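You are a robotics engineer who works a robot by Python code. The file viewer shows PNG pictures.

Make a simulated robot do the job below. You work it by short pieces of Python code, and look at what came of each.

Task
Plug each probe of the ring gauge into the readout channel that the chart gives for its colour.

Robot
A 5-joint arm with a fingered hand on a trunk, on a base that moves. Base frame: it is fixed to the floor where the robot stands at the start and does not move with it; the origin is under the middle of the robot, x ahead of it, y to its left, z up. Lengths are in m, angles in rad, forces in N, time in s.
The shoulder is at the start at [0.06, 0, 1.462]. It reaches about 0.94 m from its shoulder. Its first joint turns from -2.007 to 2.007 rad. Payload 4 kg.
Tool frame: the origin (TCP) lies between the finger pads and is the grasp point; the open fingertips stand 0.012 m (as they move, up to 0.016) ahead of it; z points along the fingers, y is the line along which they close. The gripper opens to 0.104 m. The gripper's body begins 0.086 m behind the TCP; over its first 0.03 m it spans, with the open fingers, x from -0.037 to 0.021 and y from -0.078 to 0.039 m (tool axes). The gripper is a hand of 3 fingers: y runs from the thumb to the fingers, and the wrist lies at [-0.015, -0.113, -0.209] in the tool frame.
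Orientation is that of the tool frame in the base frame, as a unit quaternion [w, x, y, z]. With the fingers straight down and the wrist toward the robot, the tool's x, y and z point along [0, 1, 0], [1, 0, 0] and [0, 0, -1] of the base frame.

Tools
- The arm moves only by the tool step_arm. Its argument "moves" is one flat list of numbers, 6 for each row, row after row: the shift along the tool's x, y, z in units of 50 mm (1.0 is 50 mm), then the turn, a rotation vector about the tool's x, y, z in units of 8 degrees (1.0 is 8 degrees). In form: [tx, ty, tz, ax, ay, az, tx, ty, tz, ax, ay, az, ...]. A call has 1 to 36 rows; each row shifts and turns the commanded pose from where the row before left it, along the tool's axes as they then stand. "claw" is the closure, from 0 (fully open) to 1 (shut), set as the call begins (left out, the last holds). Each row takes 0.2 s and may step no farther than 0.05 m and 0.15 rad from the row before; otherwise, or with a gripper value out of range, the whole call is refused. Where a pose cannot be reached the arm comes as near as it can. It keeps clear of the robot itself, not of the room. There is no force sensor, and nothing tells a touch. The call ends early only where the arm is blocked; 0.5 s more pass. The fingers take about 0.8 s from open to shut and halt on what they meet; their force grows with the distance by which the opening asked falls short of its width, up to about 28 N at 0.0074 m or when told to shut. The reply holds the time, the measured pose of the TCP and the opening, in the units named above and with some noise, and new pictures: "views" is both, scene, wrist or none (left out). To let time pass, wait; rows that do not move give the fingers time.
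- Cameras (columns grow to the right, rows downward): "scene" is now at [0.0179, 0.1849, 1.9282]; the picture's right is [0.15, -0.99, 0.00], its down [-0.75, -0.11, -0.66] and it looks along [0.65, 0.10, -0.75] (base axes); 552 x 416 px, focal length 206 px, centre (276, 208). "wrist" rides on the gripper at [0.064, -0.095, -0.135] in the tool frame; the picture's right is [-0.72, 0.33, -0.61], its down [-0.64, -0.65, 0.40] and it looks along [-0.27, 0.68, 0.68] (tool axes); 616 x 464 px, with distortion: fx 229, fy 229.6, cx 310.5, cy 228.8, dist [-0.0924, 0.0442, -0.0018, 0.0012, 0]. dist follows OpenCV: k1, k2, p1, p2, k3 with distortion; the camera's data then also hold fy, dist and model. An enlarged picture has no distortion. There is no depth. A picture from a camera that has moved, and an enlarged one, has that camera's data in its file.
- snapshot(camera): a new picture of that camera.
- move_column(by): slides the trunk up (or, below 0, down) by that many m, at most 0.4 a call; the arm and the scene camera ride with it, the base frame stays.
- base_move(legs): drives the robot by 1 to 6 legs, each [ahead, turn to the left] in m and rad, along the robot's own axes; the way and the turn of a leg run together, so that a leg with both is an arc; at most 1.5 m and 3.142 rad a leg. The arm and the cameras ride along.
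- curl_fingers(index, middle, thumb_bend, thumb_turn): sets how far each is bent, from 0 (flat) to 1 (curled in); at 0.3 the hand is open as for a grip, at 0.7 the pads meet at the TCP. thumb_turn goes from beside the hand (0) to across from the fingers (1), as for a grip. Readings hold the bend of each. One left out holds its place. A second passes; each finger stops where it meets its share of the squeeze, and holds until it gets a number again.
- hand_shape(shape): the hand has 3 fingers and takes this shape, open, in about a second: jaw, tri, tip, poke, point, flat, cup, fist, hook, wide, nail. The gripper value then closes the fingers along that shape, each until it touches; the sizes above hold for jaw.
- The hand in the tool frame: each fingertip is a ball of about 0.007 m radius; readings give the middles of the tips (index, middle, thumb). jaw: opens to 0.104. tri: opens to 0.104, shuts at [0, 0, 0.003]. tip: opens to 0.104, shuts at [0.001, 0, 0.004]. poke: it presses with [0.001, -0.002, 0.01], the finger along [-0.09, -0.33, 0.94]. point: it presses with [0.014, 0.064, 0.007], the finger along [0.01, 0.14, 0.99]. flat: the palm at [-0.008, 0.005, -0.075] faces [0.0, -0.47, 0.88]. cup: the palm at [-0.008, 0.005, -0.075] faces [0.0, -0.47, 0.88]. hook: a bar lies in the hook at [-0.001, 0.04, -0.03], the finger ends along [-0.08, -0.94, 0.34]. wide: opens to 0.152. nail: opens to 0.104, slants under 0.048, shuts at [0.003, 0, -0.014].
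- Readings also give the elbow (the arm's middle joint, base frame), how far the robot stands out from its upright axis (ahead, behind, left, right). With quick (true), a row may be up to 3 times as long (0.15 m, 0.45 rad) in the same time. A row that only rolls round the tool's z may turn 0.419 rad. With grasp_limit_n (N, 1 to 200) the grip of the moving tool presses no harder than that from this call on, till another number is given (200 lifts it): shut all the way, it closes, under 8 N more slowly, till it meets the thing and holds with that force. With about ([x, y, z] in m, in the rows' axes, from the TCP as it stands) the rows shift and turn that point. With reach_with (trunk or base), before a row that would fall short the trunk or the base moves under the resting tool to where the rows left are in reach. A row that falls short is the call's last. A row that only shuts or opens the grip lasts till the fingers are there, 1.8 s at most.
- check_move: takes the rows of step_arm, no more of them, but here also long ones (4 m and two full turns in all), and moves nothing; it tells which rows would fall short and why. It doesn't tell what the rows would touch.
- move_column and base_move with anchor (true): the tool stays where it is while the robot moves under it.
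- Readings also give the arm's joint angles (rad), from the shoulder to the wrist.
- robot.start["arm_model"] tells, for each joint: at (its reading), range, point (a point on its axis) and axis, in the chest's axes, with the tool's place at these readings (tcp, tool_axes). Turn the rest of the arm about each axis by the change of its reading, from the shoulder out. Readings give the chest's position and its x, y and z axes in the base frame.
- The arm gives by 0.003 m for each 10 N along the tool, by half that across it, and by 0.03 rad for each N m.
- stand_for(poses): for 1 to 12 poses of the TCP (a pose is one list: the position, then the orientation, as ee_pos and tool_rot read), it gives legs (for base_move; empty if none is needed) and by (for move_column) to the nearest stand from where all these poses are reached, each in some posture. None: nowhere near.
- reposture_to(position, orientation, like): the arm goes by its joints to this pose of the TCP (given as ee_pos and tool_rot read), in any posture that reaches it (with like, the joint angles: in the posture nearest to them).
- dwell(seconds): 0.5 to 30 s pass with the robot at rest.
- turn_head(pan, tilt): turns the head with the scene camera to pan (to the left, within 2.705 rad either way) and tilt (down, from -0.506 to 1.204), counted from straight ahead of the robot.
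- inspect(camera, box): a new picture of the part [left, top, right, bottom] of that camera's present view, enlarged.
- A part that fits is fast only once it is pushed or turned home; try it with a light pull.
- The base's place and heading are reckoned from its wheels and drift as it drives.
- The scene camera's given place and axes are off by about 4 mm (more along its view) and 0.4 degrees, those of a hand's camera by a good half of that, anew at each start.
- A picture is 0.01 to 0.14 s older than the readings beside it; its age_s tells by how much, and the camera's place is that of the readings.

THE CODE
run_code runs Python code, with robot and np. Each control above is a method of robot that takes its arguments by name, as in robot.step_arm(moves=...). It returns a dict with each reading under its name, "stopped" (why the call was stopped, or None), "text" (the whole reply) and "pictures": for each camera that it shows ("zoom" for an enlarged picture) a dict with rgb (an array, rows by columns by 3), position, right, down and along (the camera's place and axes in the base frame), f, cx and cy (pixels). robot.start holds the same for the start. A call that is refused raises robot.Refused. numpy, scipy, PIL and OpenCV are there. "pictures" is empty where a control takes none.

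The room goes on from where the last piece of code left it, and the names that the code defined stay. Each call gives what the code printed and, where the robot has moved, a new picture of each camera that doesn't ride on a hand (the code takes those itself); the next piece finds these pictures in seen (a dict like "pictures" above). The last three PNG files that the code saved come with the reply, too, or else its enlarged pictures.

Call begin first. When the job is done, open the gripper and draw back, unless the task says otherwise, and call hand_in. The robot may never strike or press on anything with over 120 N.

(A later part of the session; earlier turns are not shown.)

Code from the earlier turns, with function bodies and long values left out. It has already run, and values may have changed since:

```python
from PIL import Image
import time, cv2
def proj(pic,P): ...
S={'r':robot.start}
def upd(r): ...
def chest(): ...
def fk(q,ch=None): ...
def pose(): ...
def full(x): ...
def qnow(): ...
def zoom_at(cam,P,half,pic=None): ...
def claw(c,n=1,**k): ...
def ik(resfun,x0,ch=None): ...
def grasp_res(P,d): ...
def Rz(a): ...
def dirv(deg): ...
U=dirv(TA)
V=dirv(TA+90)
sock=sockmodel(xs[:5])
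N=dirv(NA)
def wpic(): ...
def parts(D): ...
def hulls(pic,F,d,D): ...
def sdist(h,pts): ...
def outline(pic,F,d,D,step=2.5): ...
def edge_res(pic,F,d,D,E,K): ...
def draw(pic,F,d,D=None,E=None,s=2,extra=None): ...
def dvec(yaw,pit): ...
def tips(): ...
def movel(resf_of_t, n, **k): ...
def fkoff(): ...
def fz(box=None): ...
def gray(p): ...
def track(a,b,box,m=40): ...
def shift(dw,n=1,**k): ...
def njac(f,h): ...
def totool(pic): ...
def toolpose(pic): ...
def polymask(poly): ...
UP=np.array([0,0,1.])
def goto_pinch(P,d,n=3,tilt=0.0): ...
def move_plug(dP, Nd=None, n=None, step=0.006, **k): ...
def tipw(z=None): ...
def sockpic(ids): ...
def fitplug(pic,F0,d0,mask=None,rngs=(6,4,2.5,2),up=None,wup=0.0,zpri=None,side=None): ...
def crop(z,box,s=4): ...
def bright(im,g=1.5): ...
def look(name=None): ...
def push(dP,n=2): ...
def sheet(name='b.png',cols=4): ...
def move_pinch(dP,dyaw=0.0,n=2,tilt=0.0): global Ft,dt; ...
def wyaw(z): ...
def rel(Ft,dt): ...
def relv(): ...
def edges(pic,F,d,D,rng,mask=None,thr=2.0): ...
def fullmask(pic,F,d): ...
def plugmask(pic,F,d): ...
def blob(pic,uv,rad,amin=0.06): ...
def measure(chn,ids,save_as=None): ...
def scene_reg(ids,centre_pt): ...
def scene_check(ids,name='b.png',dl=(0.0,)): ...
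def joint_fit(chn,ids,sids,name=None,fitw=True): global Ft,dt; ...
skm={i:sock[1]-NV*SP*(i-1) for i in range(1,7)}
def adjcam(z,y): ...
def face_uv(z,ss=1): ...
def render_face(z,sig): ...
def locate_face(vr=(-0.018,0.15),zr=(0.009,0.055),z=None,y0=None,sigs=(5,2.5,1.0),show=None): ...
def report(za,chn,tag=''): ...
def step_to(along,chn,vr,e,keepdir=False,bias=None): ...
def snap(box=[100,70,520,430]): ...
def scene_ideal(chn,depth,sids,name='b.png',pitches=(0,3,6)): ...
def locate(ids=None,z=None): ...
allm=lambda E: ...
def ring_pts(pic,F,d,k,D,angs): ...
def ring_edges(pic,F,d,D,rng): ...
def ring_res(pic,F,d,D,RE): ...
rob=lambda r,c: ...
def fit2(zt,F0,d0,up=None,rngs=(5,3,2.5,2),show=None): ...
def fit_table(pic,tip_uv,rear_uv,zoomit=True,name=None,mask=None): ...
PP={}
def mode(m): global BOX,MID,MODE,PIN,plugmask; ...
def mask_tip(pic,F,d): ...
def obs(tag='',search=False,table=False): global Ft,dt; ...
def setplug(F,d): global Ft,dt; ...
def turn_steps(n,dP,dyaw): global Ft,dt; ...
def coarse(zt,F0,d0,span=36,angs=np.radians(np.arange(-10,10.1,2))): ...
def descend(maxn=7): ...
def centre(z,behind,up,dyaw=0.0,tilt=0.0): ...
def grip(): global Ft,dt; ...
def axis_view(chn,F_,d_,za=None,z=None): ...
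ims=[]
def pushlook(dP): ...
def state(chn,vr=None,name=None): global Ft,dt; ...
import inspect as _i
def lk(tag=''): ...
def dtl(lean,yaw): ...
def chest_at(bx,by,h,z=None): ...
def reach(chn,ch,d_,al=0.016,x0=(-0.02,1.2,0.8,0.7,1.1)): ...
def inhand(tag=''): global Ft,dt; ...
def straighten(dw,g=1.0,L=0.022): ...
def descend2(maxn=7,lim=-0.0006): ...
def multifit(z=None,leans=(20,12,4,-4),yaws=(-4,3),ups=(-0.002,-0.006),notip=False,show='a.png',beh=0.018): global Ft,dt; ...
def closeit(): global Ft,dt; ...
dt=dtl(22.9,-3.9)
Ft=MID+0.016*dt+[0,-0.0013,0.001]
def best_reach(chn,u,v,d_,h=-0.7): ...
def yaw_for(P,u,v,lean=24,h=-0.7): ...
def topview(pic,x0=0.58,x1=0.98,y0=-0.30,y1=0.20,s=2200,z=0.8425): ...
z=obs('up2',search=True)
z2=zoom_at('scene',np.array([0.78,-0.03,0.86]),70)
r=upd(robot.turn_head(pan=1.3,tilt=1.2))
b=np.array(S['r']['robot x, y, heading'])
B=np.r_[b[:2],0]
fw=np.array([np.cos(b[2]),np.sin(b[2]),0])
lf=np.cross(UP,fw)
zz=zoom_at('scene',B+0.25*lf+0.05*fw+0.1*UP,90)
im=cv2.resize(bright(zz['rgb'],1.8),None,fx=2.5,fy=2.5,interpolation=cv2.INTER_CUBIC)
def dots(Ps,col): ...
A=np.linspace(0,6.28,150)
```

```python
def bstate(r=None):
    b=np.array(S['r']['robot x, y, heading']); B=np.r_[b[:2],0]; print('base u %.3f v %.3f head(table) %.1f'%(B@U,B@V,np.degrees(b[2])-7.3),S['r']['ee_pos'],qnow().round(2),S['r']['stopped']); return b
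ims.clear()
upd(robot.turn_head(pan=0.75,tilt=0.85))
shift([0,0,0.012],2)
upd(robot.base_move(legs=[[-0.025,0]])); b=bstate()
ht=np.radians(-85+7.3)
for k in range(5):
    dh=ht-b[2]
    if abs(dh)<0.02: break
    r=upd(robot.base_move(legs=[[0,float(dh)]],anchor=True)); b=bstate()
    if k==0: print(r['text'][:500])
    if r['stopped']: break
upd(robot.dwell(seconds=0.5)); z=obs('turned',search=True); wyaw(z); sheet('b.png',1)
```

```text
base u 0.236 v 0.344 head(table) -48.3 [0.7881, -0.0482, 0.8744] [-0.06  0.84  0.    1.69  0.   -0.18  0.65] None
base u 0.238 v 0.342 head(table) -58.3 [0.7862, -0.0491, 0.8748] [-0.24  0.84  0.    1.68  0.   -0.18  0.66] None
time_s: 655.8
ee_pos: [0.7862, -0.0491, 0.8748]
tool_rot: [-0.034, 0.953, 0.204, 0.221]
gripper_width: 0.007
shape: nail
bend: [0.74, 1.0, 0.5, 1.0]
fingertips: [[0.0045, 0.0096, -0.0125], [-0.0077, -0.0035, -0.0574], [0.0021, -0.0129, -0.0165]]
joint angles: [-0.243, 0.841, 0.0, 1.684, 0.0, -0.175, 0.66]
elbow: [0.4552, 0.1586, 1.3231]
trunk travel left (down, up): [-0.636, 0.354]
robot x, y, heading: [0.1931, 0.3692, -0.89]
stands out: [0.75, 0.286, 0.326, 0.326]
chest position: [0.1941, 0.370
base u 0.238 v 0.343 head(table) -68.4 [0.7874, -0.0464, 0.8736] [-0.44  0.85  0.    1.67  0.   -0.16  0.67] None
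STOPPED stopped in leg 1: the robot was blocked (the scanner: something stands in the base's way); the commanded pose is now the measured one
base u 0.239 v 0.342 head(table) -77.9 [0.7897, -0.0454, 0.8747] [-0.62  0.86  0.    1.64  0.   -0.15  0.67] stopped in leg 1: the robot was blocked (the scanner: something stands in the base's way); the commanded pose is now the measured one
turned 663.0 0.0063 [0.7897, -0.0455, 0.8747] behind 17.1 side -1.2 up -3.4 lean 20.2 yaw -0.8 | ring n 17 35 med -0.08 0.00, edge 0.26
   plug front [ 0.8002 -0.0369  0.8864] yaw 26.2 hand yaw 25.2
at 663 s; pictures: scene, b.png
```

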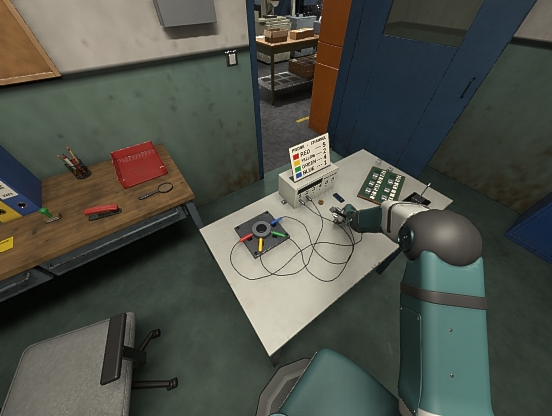

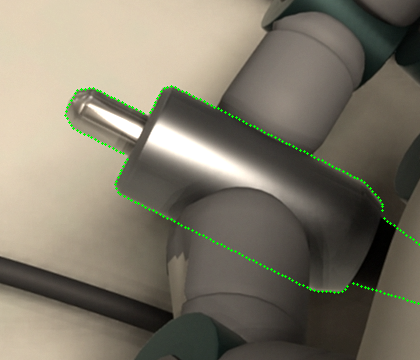

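```python
ims.clear()
d=dirv(33)
goto_pinch(np.array([0.748,-0.005,0.880]),d,n=6,tilt=1.5)
goto_pinch(np.array([0.748,-0.005,0.857]),d,n=4,tilt=1.5); upd(robot.dwell(seconds=0.5))
z=obs('low',search=True); wyaw(z)
p,R=toolpose(z); hz=(p+R@(Ft-0.018*dt))[2]-0.8475; print(hz)
move_pinch([0,0,-min(hz,0.008)],0,n=3,tilt=1.5); upd(robot.dwell(seconds=0.5))
Ft=Ft+pose()[1].T@np.array([0,0,-min(hz,0.008)]); z=obs('down',search=True); wyaw(z)
claw(0.76,5,grasp_limit_n=200); upd(robot.dwell(seconds=0.8)); z=obs('open',table=True); wyaw(z)
p,R=toolpose(z); PP['G']=(p+R@Ft,R@dt)
move_pinch([0,0,0.02],0,n=3,tilt=1.5); upd(robot.dwell(seconds=1.0)); z=obs('above',table=True); wyaw(z)
p,R=toolpose(z); PP['G']=(p+R@Ft,R@dt)
move_pinch([0,0,0.10],0,n=5,tilt=1.5); upd(robot.dwell(seconds=0.5))
sheet('b.png',4)
z2=zoom_at('scene',np.array([0.78,-0.03,0.86]),70); Image.fromarray(topview(z2)).save('a.png')
```

```text
low 666.4 0.0063 [0.7502, -0.003, 0.8449] behind 17.1 side -1.2 up -3.4 lean 20.0 yaw -1.0 | ring n 16 40 med 0.01 -0.00, edge 0.14
   plug front [0.7611 0.007  0.8543] yaw 34.0 hand yaw 33.0
0.006843352518342338
down 667.8 0.0061 [0.7492, -0.0042, 0.8371] behind 17.1 side -1.2 up -3.4 lean 20.4 yaw 0.1 | ring n 15 40 med -0.20 0.05, edge 0.19
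   plug front [0.7611 0.0064 0.8478] yaw 32.9 hand yaw 33.0
open 670.4 0.0254 [0.7491, -0.0043, 0.8372] behind 17.2 side 0.3 up -4.6 lean 19.4 yaw -14.7 | ring n 18 29 med 0.12 0.08, edge 0.25
   plug front [0.7592 0.0085 0.8469] yaw 47.6 hand yaw 32.9
above 672.5 0.0254 [0.749, -0.0043, 0.8574] behind 17.1 side 0.4 up -24.5 lean 19.4 yaw -14.6 | ring n 17 40 med -0.08 0.01, edge 0.27
   plug front [0.7598 0.0081 0.8478] yaw 47.7 hand yaw 33.0
at 674 s; pictures: scene, b.png, a.png
```

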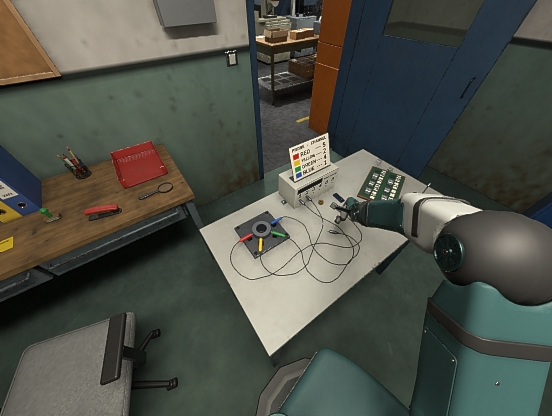

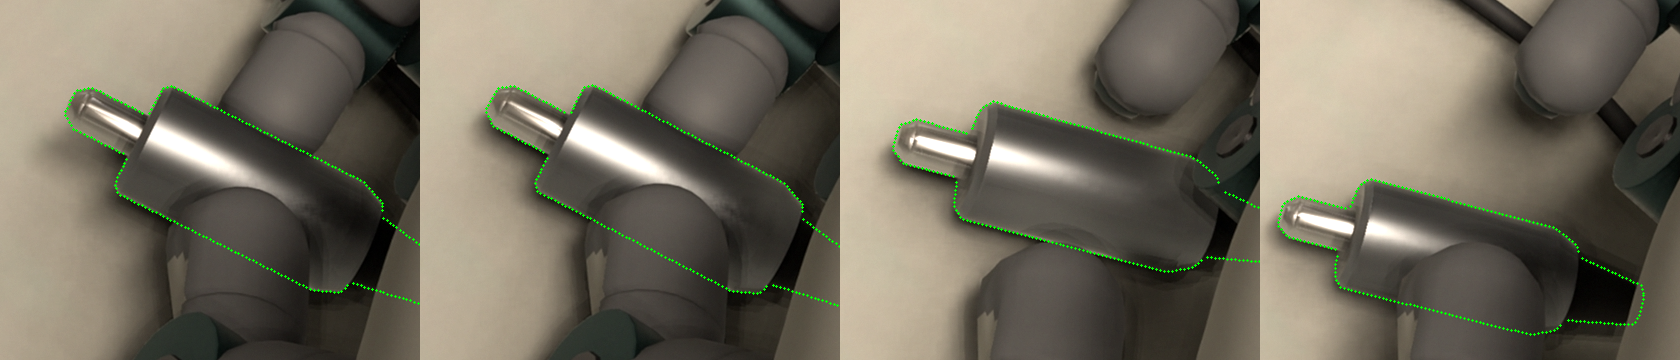

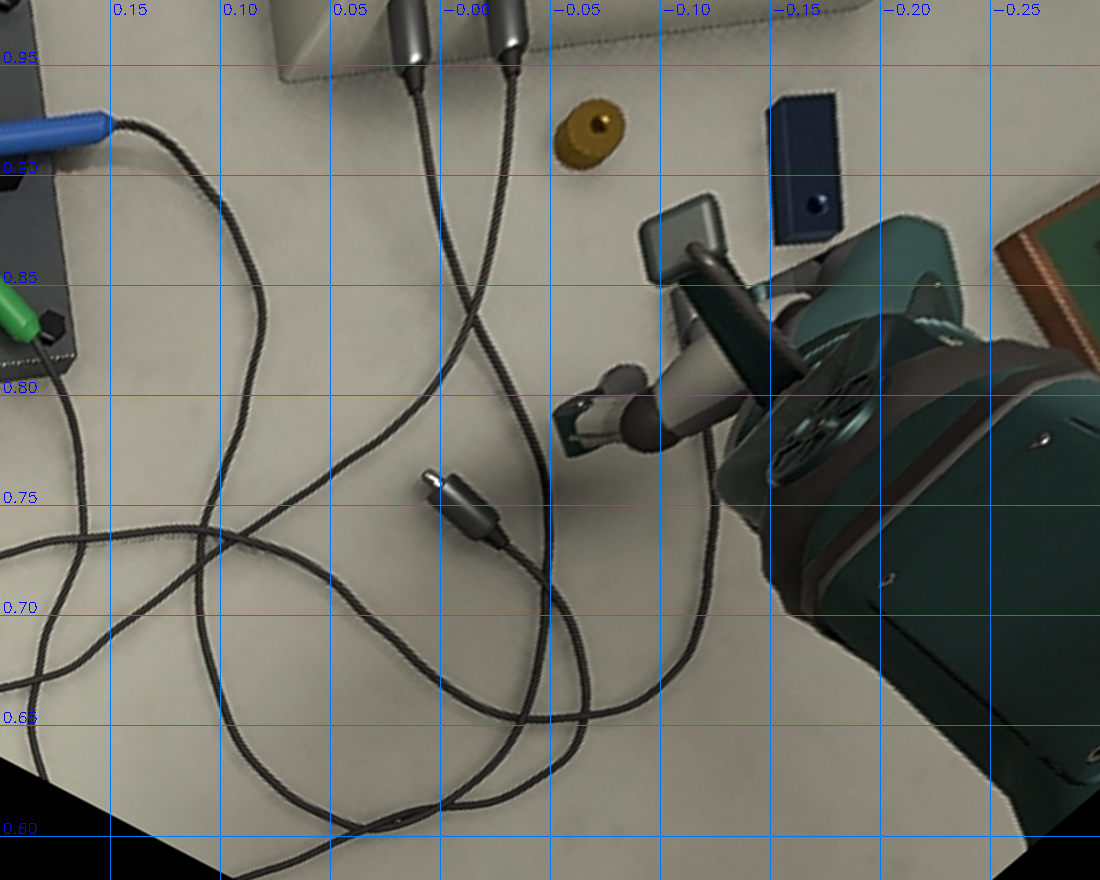

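```python
b=bstate(); B=np.r_[b[:2],0]
p,R=pose(); az=np.arctan2(p[1]-B[1],p[0]-B[0]); Pt=B+0.52*np.array([np.cos(az-0.1),np.sin(az-0.1),0])+1.04*UP
goto_pinch(Pt,Rz(-0.1)@dirv(33),n=6,tilt=1.5); print(qnow().round(2),S['r']['ee_pos'])
upd(robot.base_move(legs=[[-0.12,0]])); b=bstate()
if not S['r']['stopped']:
    upd(robot.base_move(legs=[[0,float(np.radians(-88+7.3)-b[2])]])); b=bstate()
upd(robot.turn_head(pan=0.6,tilt=1.0))
```

```text
base u 0.239 v 0.342 head(table) -77.9 [0.7507, -0.0029, 0.9557] [-0.65  0.58  0.    1.84  0.   -0.03  0.52] None
[-0.55  0.08  0.    2.34  0.   -0.02  0.52] [0.5958, 0.04, 1.0282]
base u 0.214 v 0.465 head(table) -78.2 [0.5575, 0.1528, 1.0288] [-0.55  0.08  0.    2.34  0.   -0.02  0.52] None
base u 0.214 v 0.464 head(table) -87.8 [0.4946, 0.0892, 1.0299] [-0.55  0.08  0.    2.34  0.   -0.02  0.52] None
at 680 s; pictures: scene
```

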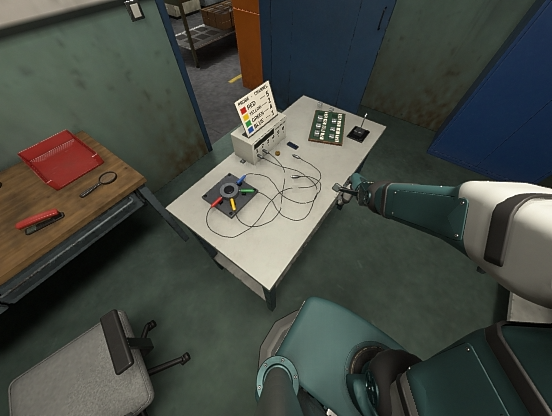

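```python
upd(robot.base_move(legs=[[0.33,0]])); b=bstate()
if not S['r']['stopped']:
    upd(robot.base_move(legs=[[0,float(np.radians(-50+7.3)-b[2])]])); b=bstate()
upd(robot.turn_head(pan=0.35,tilt=0.85))
z2=zoom_at('scene',np.array([0.78,-0.03,0.86]),80); Image.fromarray(topview(z2)).save('a.png')
w=wpic(); Image.fromarray(cv2.resize(w['rgb'],None,fx=2,fy=2,interpolation=cv2.INTER_CUBIC)).save('c.png')
print(PP)
```

```text
base u 0.230 v 0.136 head(table) -87.7 [0.5508, -0.2278, 1.0284] [-0.55  0.08  0.    2.34  0.   -0.02  0.52] None
base u 0.234 v 0.139 head(table) -50.6 [0.72, 0.0583, 1.0289] [-0.55  0.08  0.    2.34  0.   -0.02  0.52] None
{'G': (array([0.7598, 0.0081, 0.8478]), array([0.6732, 0.7395, 0.    ])), 'R': (array([ 0.8448, -0.1104,  0.847 ]), array([0.9727, 0.2319, 0.    ])), 'B': (array([ 0.8197, -0.1557,  0.847 ]), array([0.9998, 0.0199, 0.    ]))}
at 686 s; pictures: scene, a.png, c.png
```

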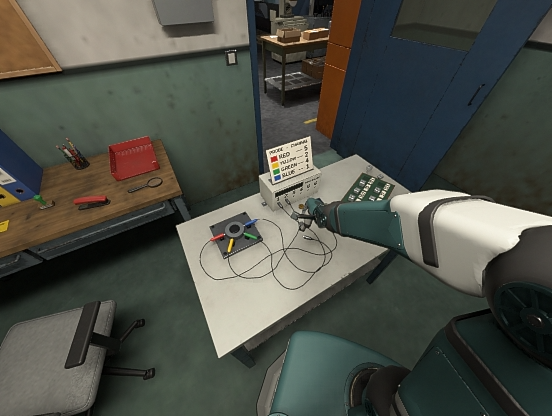

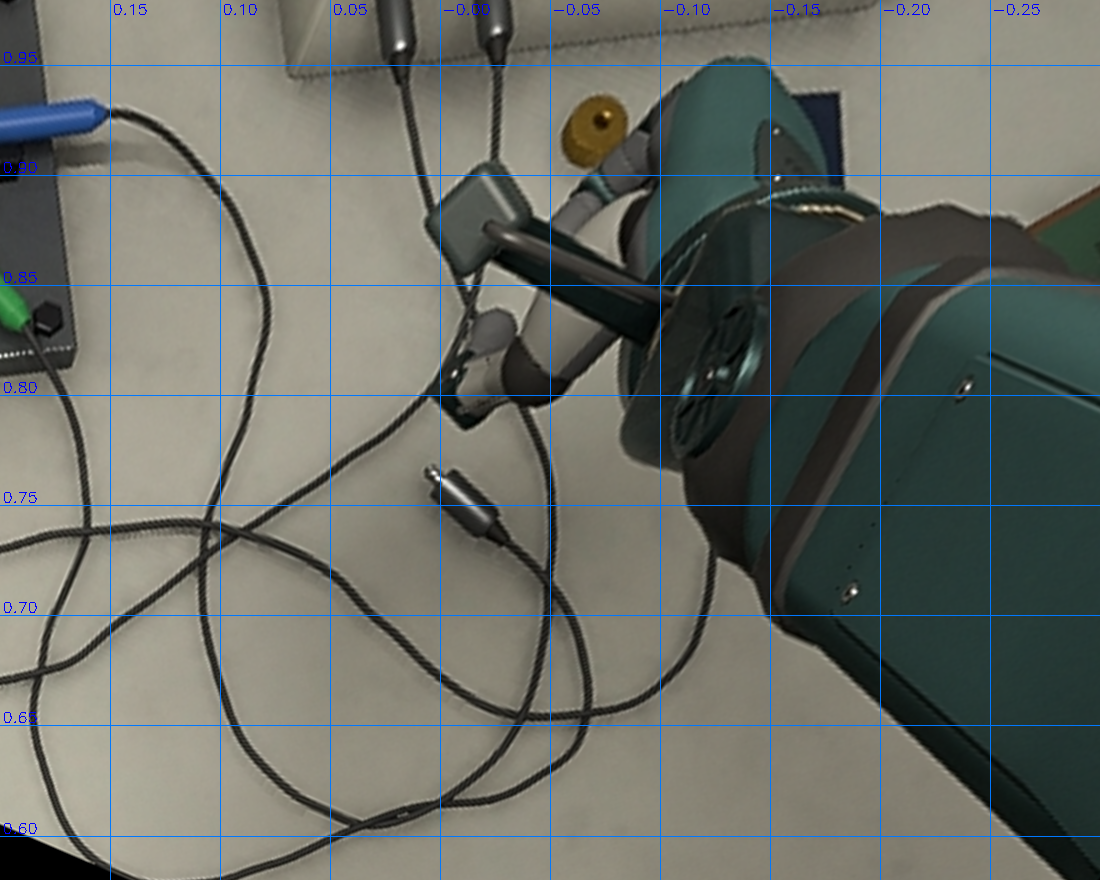

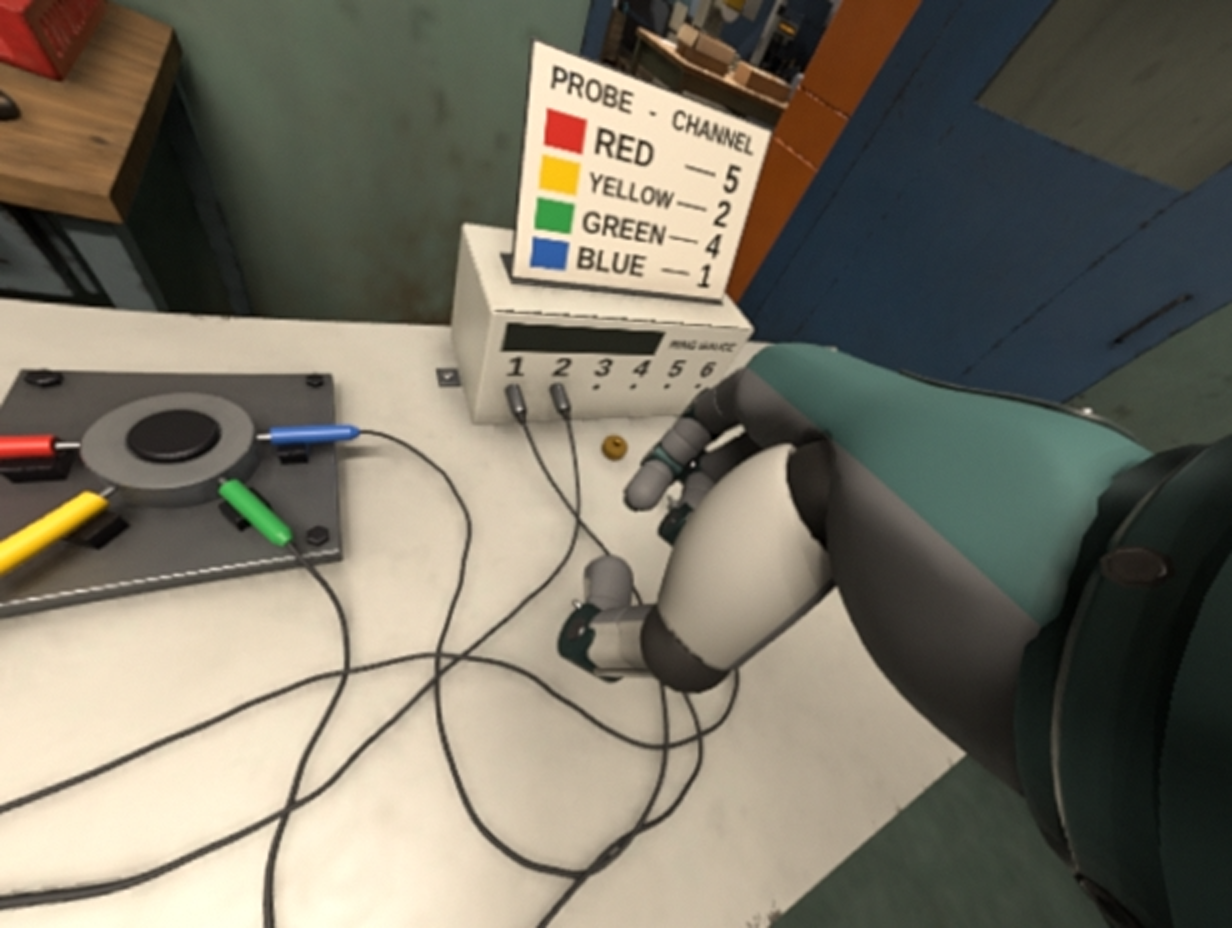

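```python
ims.clear()
F,d=PP['G']; F=F+np.array([0.002,0,0])
for yw in (41,43,45,47):
    d_=dirv(yw); x,e_=ik(grasp_res(F-0.018*d,d_),np.array([-0.4,0.8,2.0,-0.4,0.65])); p,R=fk(full(x)); dd=R.T@d_; print(yw,x.round(2),round(e_,4),'lean %.1f'%np.degrees(np.arctan2(dd[2],dd[0])))
hd=dirv(44)
goto_pinch(F-0.018*d+0.08*UP,hd,n=6,tilt=1.5)
goto_pinch(F-0.018*d+0.022*UP,hd,n=6,tilt=1.5); upd(robot.dwell(seconds=0.5))
setplug(F,d); z=obs('above',table=True); wyaw(z); sheet('b.png',1)
w=wpic(); Image.fromarray(cv2.resize(w['rgb'],None,fx=2,fy=2,interpolation=cv2.INTER_CUBIC)).save('c.png')
print(reach(4,chest(),dtl(22,-3),x0=(-0.4,1,1,0.7,1.1)),reach(5,chest(),dtl(22,-3),x0=(-0.4,1,1,0.7,1.1)))
```

```text
41 [-0.44  0.72  2.21 -0.57  0.69] 0.0 lean 26.6
43 [-0.44  0.71  2.2  -0.53  0.65] 0.0 lean 24.5
45 [-0.44  0.71  2.19 -0.5   0.6 ] 0.0 lean 22.4
47 [-0.44  0.7   2.18 -0.47  0.56] 0.0 lean 20.5
above 689.8 0.0254 [0.754, -0.0024, 0.8561] behind 15.1 side -0.8 up -22.6 lean 24.2 yaw -2.5 | ring n 17 34 med 0.12 0.10, edge 0.24
   plug front [0.7609 0.0063 0.848 ] yaw 46.6 hand yaw 44.1
(array([-0.4138,  1.1118,  0.9679,  0.7589,  1.3729]), 1.421741578303715e-13, np.float64(-31.843071895797237)) (array([-0.3625,  1.1898,  0.814 ,  0.8261,  1.3191]), 2.6655271577227355e-13, np.float64(-30.790892132618968))
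at 690 s; pictures: scene, b.png, c.png
```

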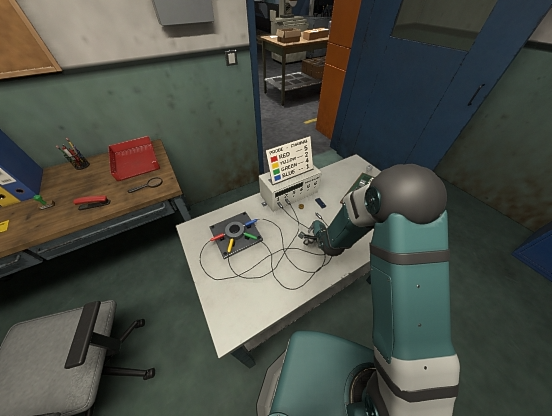

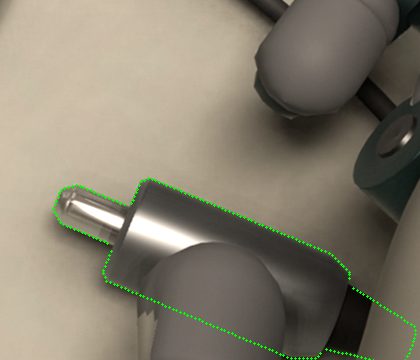

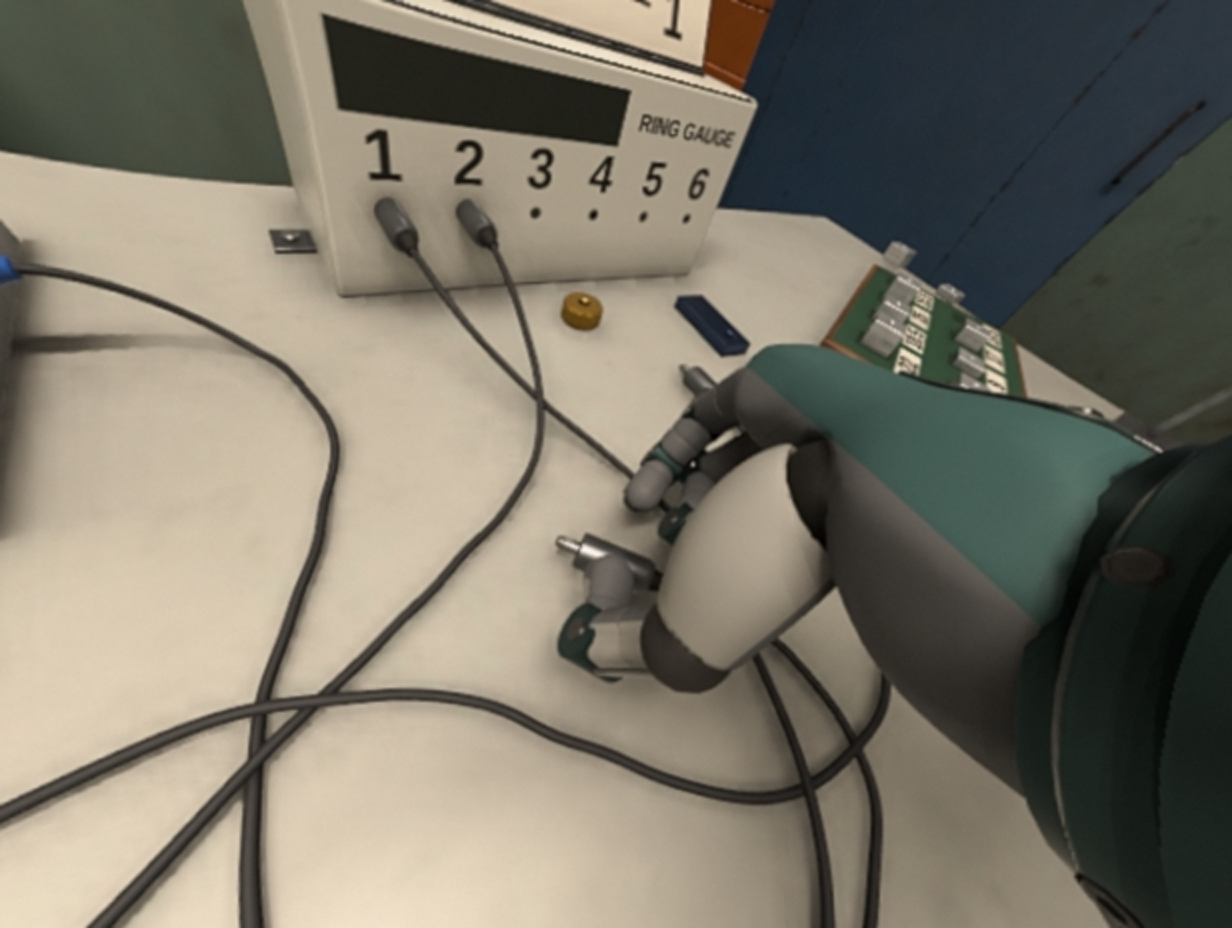

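```python
ims.clear()
centre(z,0.0185,-0.008,0,tilt=1.5); z=obs('c',table=True)
centre(z,0.0185,-0.003,0,tilt=1.5)
z=descend2(maxn=5)
closeit()
shift([0,0,-0.001]); upd(robot.dwell(seconds=0.5))
claw(1.0,2,grasp_limit_n=14); upd(robot.dwell(seconds=0.6)); obs('14N',search=True)
shift([0,0,-0.001]); upd(robot.dwell(seconds=0.5)); obs('press',search=True); print(S['r']['fingertips'])
shift([0,0,0.008],2); upd(robot.dwell(seconds=0.5)); obs('up',search=True); print(S['r']['fingertips'])
sheet('b.png',4)
```

```text
c 691.1 0.0254 [0.7502, -0.0053, 0.8427] behind 18.5 side 0.6 up -8.5 lean 23.9 yaw -2.9 | ring n 17 40 med 0.22 0.11, edge 0.16
start 692.4 0.0254 [0.7502, -0.0056, 0.8357] behind 18.7 side -0.5 up -2.8 lean 24.0 yaw -2.9 | ring n 17 32 med 0.11 0.09, edge 0.13
down 693.3 0.0254 [0.7518, -0.006, 0.8342] behind 18.6 side -0.4 up -1.7 lean 23.8 yaw -3.0 | ring n 16 31 med 0.05 0.10, edge 0.14
    [ 0.  -0.5] [-0. -0.]
down 694.4 0.0254 [0.752, -0.006, 0.8342] behind 18.5 side -0.3 up -1.7 lean 24.0 yaw -3.1 | ring n 16 30 med 0.08 0.10, edge 0.16
    [ 0.1 -0.4] [ 0.1 -0.2]
down 695.2 0.0251 [0.7519, -0.0057, 0.8341] behind 18.5 side -0.2 up -1.6 lean 24.0 yaw -3.2 | ring n 16 30 med 0.11 0.11, edge 0.13
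    [ 0.1 -0.4] [ 0.9 -3.6]
down 696.4 0.0248 [0.7523, -0.0058, 0.8339] behind 18.4 side -0.3 up -1.5 lean 23.8 yaw -3.9 | ring n 16 29 med 0.02 0.11, edge 0.14
    [ 0.4 -0.6] [ 0.8 -0. ]
down 697.6 0.0249 [0.752, -0.0058, 0.8344] behind 18.7 side 0.1 up -1.7 lean 24.0 yaw -4.0 | ring n 17 30 med 0.11 0.11, edge 0.14
    [ 0.  -0.4] [-0.1 -3. ]
closed 700.5 0.0086 [0.7497, -0.0055, 0.8331] behind 19.2 side -1.5 up -0.6 lean 23.5 yaw -4.1 | ring n 17 36 med 0.02 0.11, edge 0.20
[[0.0038, 0.0099, -0.0132], [-0.0089, -0.0027, -0.0567], [0.0034, -0.0141, -0.0156]]
14N 702.8 0.0065 [0.7507, -0.0057, 0.8339] behind 19.1 side -2.0 up -0.4 lean 22.1 yaw -1.7 | ring n 16 36 med 0.02 0.09, edge 0.19
press 703.6 0.0065 [0.7507, -0.0057, 0.8338] behind 19.1 side -2.0 up -0.4 lean 22.2 yaw -1.6 | ring n 17 34 med 0.02 0.10, edge 0.19
[[0.0033, 0.0092, -0.0141], [-0.0083, -0.0022, -0.0586], [0.004, -0.0128, -0.0161]]
up 704.9 0.0063 [0.7509, -0.0057, 0.8365] behind 18.8 side -1.5 up -1.5 lean 22.9 yaw -5.8 | ring n 18 34 med -0.10 0.05, edge 0.16
[[0.0027, 0.01, -0.013], [-0.0083, -0.0022, -0.0586], [0.0034, -0.0129, -0.0145]]
at 705 s; pictures: scene, b.png
```

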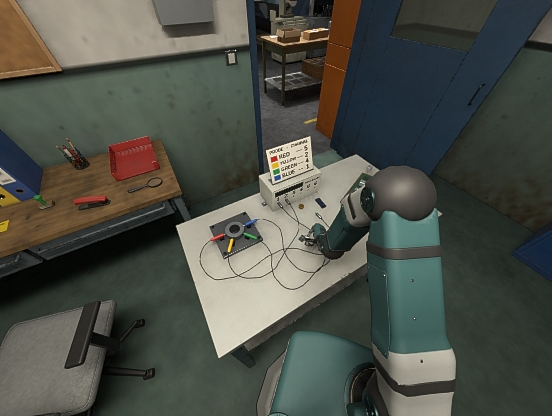

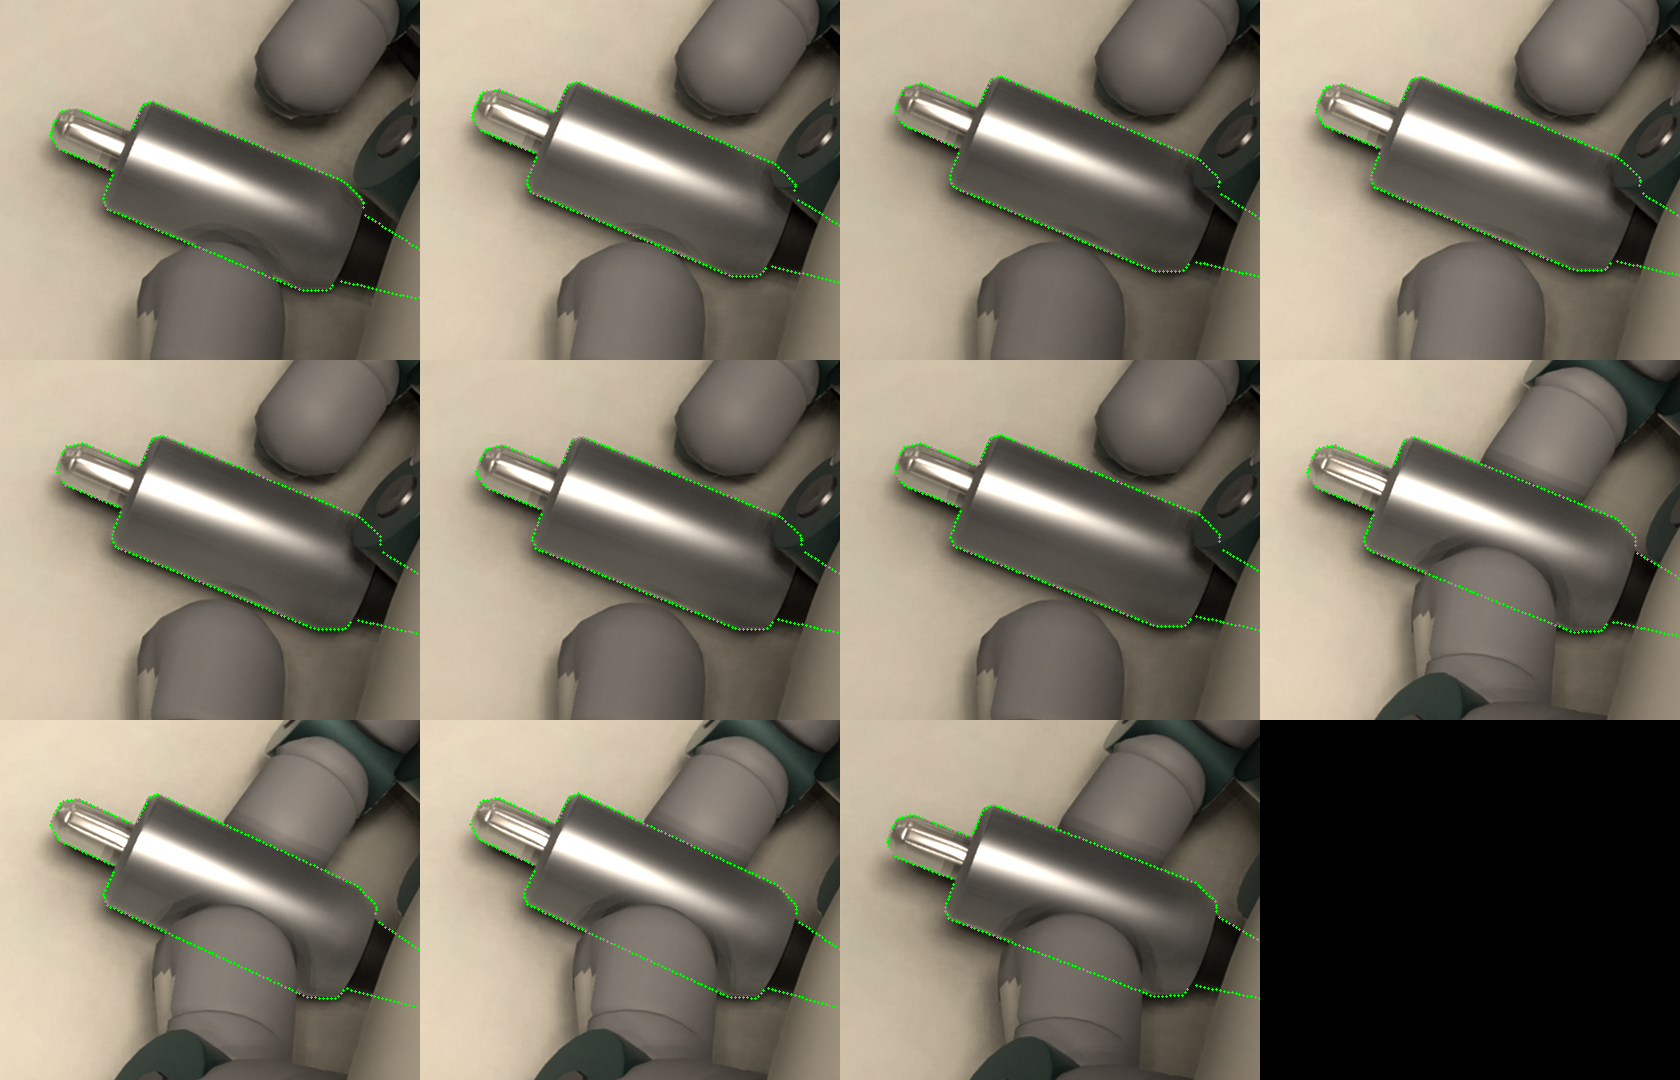

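```python
ims.clear()
shift([0,0,0.034],4); upd(robot.dwell(seconds=0.5)); obs('up2',search=True)
for fr in (1/3,1/2,1.0):
    if relv()[2]<-0.003: print('seat lost'); break
    T,dw=tipw(fz()); dP=skm[4]-0.042*N+0.004*UP-T; Nd=dw+(N-dw)*fr
    move_plug(dP*fr,Nd/np.linalg.norm(Nd),n=6); upd(robot.dwell(seconds=0.5)); obs('carry',search=True)
else:
    VR4=(0.06,0.235)
    za,y,er=locate_face(VR4,sigs=(9,5,2.5,1.0),show='c.png'); print((y*1e3).round(1),er); e,dw=report(za,4)
sheet('b.png',4)
z2=zoom_at('scene',np.array([0.78,-0.03,0.86]),80); Image.fromarray(topview(z2)).save('a.png')
```

```text
up2 706.6 0.0063 [0.7494, -0.0061, 0.8734] behind 18.8 side -1.3 up -1.7 lean 22.7 yaw -5.8 | ring n 17 33 med -0.00 0.01, edge 0.32
carry 708.7 0.0063 [0.7934, -0.0336, 0.876] behind 19.1 side -1.6 up -1.5 lean 22.0 yaw -4.4 | ring n 16 27 med -0.01 0.09, edge 0.18
carry 710.8 0.0064 [0.8436, -0.0619, 0.8794] behind 19.1 side -1.5 up -1.7 lean 21.7 yaw -4.2 | ring n 16 28 med -0.05 0.11, edge 0.34
carry 713.0 0.0064 [0.8906, -0.0905, 0.8813] behind 19.1 side -1.5 up -1.8 lean 21.8 yaw -4.1 | ring n 17 26 med -0.09 0.05, edge 0.45
[-6.7 -4.3  2.   4.3 -2.1 -2.5] 0.8524362353245643
 tip-socket mm: along -50.30 left -3.84 up 3.83 | yaw -0.2 pitch 0.1
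at 713 s; pictures: scene, c.png, b.png, a.png
```

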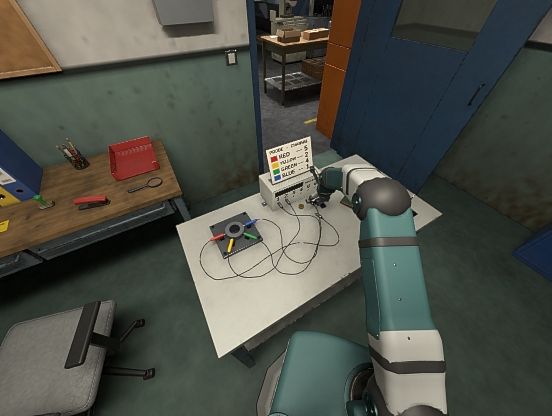

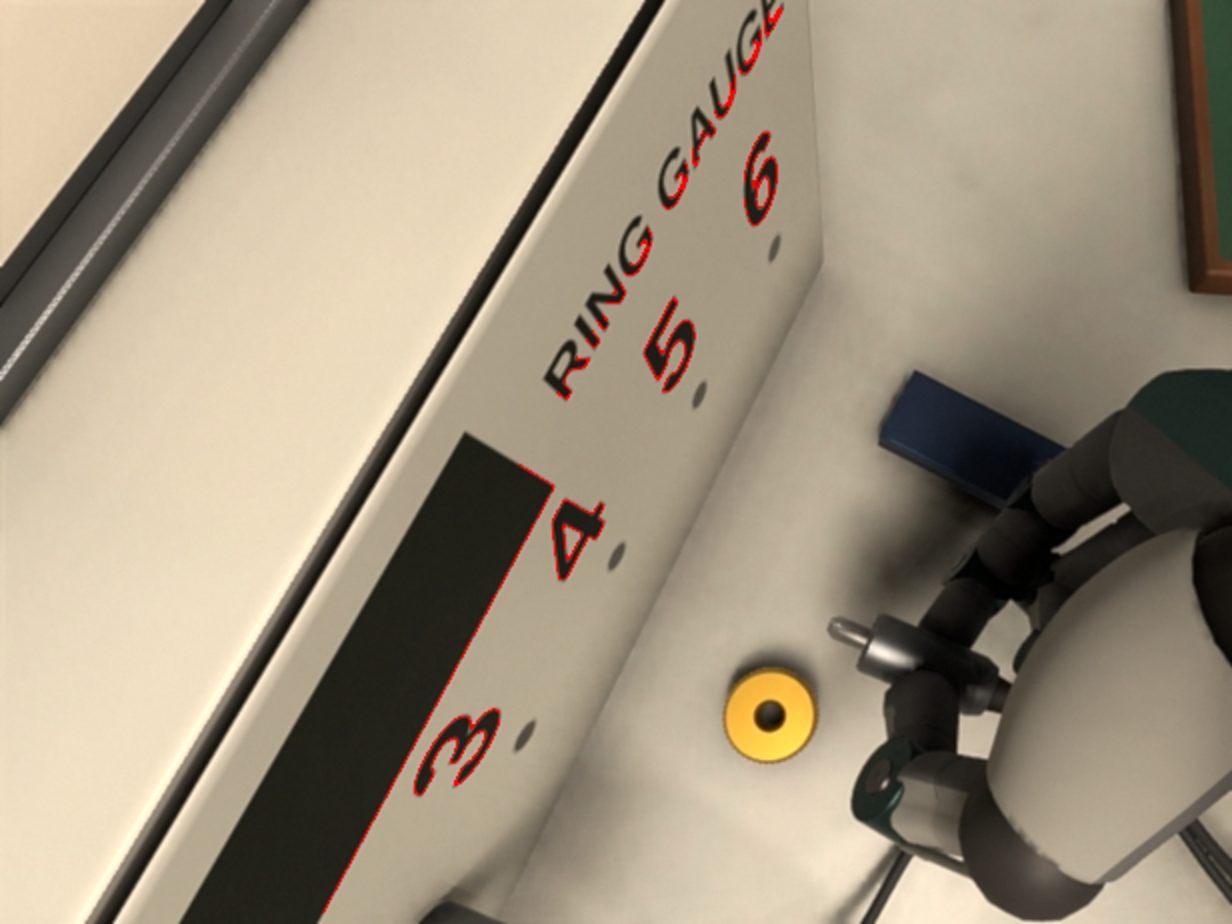

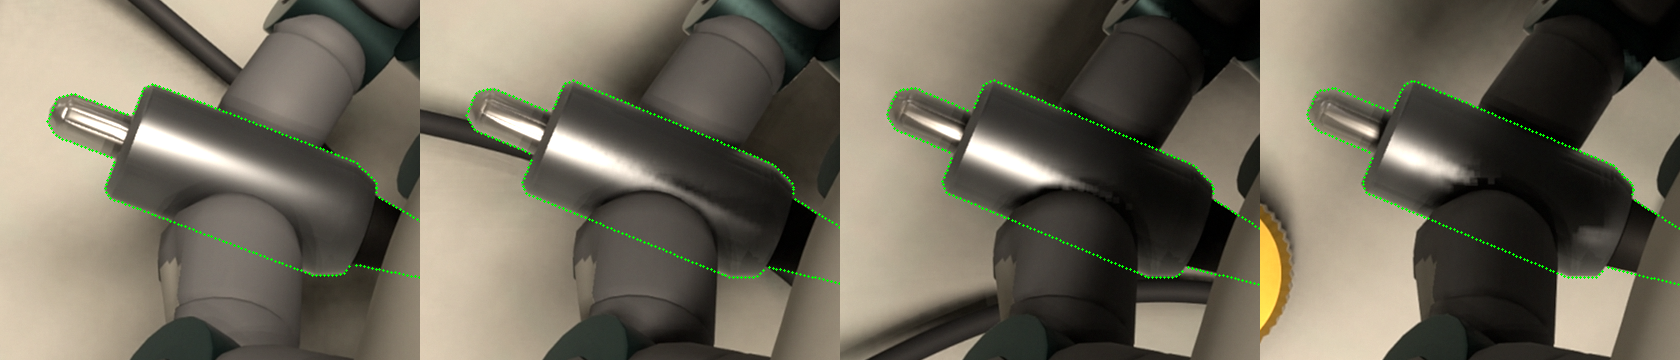

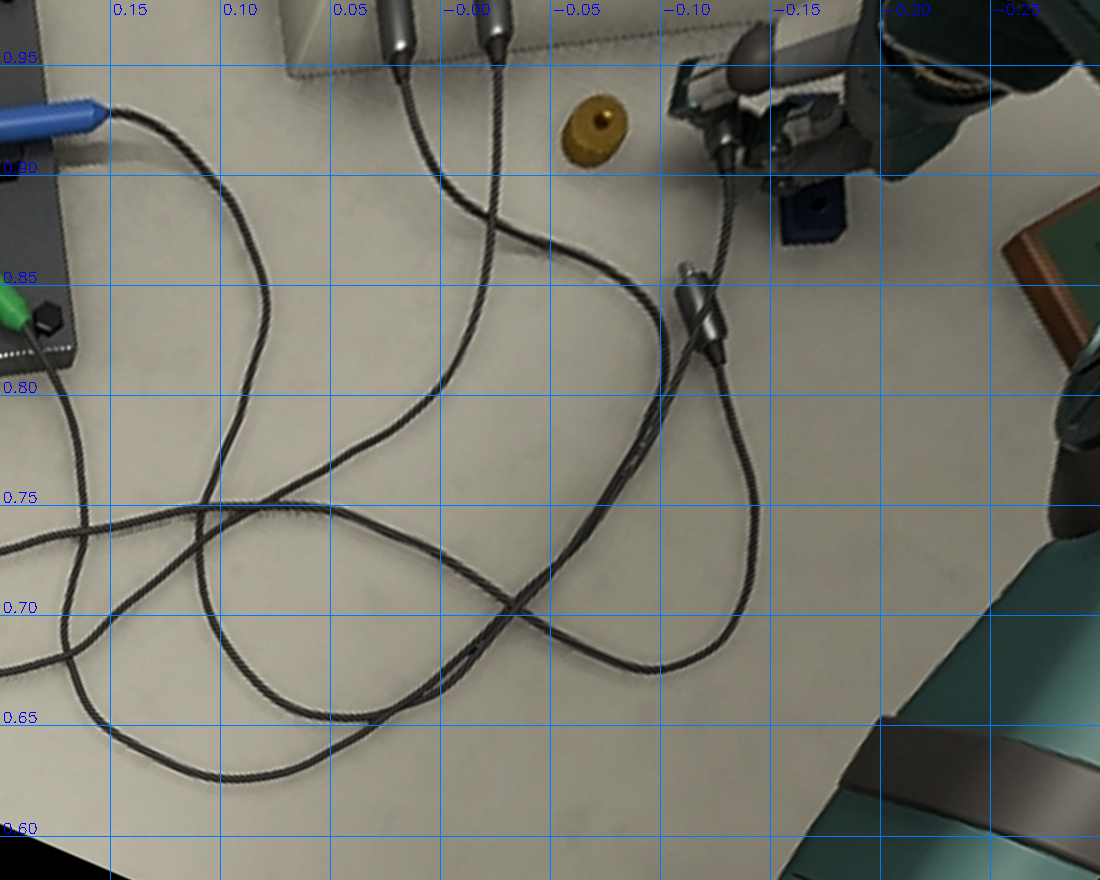

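```python
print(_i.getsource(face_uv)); print(type(sock),type(skm))
T,_=tipw(fz()); dS=(T-skm[4])-e; print(dS*1e3)
```

```text
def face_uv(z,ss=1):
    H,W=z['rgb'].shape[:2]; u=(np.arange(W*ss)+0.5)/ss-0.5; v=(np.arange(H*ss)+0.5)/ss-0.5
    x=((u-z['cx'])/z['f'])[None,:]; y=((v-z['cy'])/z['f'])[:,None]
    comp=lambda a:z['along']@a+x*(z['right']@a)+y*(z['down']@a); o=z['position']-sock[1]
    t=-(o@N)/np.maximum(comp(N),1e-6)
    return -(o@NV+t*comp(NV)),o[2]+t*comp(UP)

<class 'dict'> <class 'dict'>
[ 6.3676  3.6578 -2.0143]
at 713 s; pictures: 1500_zoom.png
```

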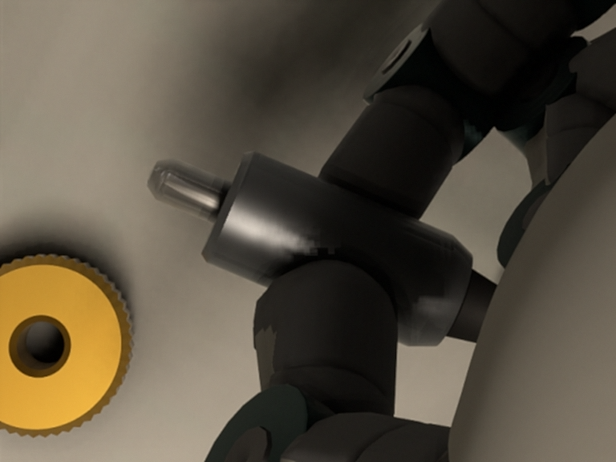

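```python
sock0={k:v.copy() for k,v in sock.items()}; skm0={k:v.copy() for k,v in skm.items()}
def shiftmodel(dS):
    for k in sock: sock[k]=sock[k]+dS
    for k in skm: skm[k]=skm[k]+dS
shiftmodel(dS*[1,1,0.6])
ims.clear()
za,y,er=locate_face(VR4,sigs=(4,1.2)); print((y*1e3).round(1),er); e,dw=report(za,4)
zref=fz()
e,dw=step_to(-0.024,4,VR4,e); obs('24',search=True); e,dw=report(S['za'],4)
zref=fz()
e,dw=step_to(-0.013,4,VR4,e); obs('13',search=True); e,dw=report(S['za'],4)
sheet('b.png',2)
Image.fromarray(axis_view(4,Ft,dt)).save('a.png')
w=wpic(); Image.fromarray(cv2.resize(w['rgb'],None,fx=2,fy=2,interpolation=cv2.INTER_CUBIC)).save('c.png')
```

```text
[-0.3 -0.7  0.8  4.3 -2.3 -2.5] 0.7861514352797295
 tip-socket mm: along -50.27 left -3.85 up 3.82 | yaw -0.2 pitch 0.1
   adj [ 0.6 -1.2  0.7  1.5 -1.4 -1.4] res 0.90 plug in hand (array([-0.2, -0.1]), 0.95) [0.9167, -0.082, 0.8777]
 tip-socket mm: along -22.39 left 0.28 up 1.19 | yaw -0.0 pitch -0.2
24 715.3 0.0064 [0.9167, -0.082, 0.8777] behind 19.1 side -1.5 up -1.8 lean 22.0 yaw -4.1 | ring n 18 25 med -0.03 -0.00, edge 0.28
 tip-socket mm: along -22.39 left 0.34 up 1.21 | yaw 0.1 pitch -0.3
   adj [-0.5 -1.7 -1.   2.6 -0.4 -2.3] res 0.90 plug in hand (array([ -4. , -14.2]), 0.89) [0.9269, -0.0816, 0.877]
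 tip-socket mm: along -13.30 left -0.04 up -0.09 | yaw 0.1 pitch 0.3
13 716.8 0.0064 [0.9269, -0.0816, 0.877] behind 19.7 side -2.0 up -1.3 lean 21.2 yaw 0.4 | ring n 16 26 med 0.06 0.11, edge 0.66
 tip-socket mm: along -12.57 left -1.98 up -0.25 | yaw -4.1 pitch -1.4
at 717 s; pictures: scene, b.png, a.png, c.png
```

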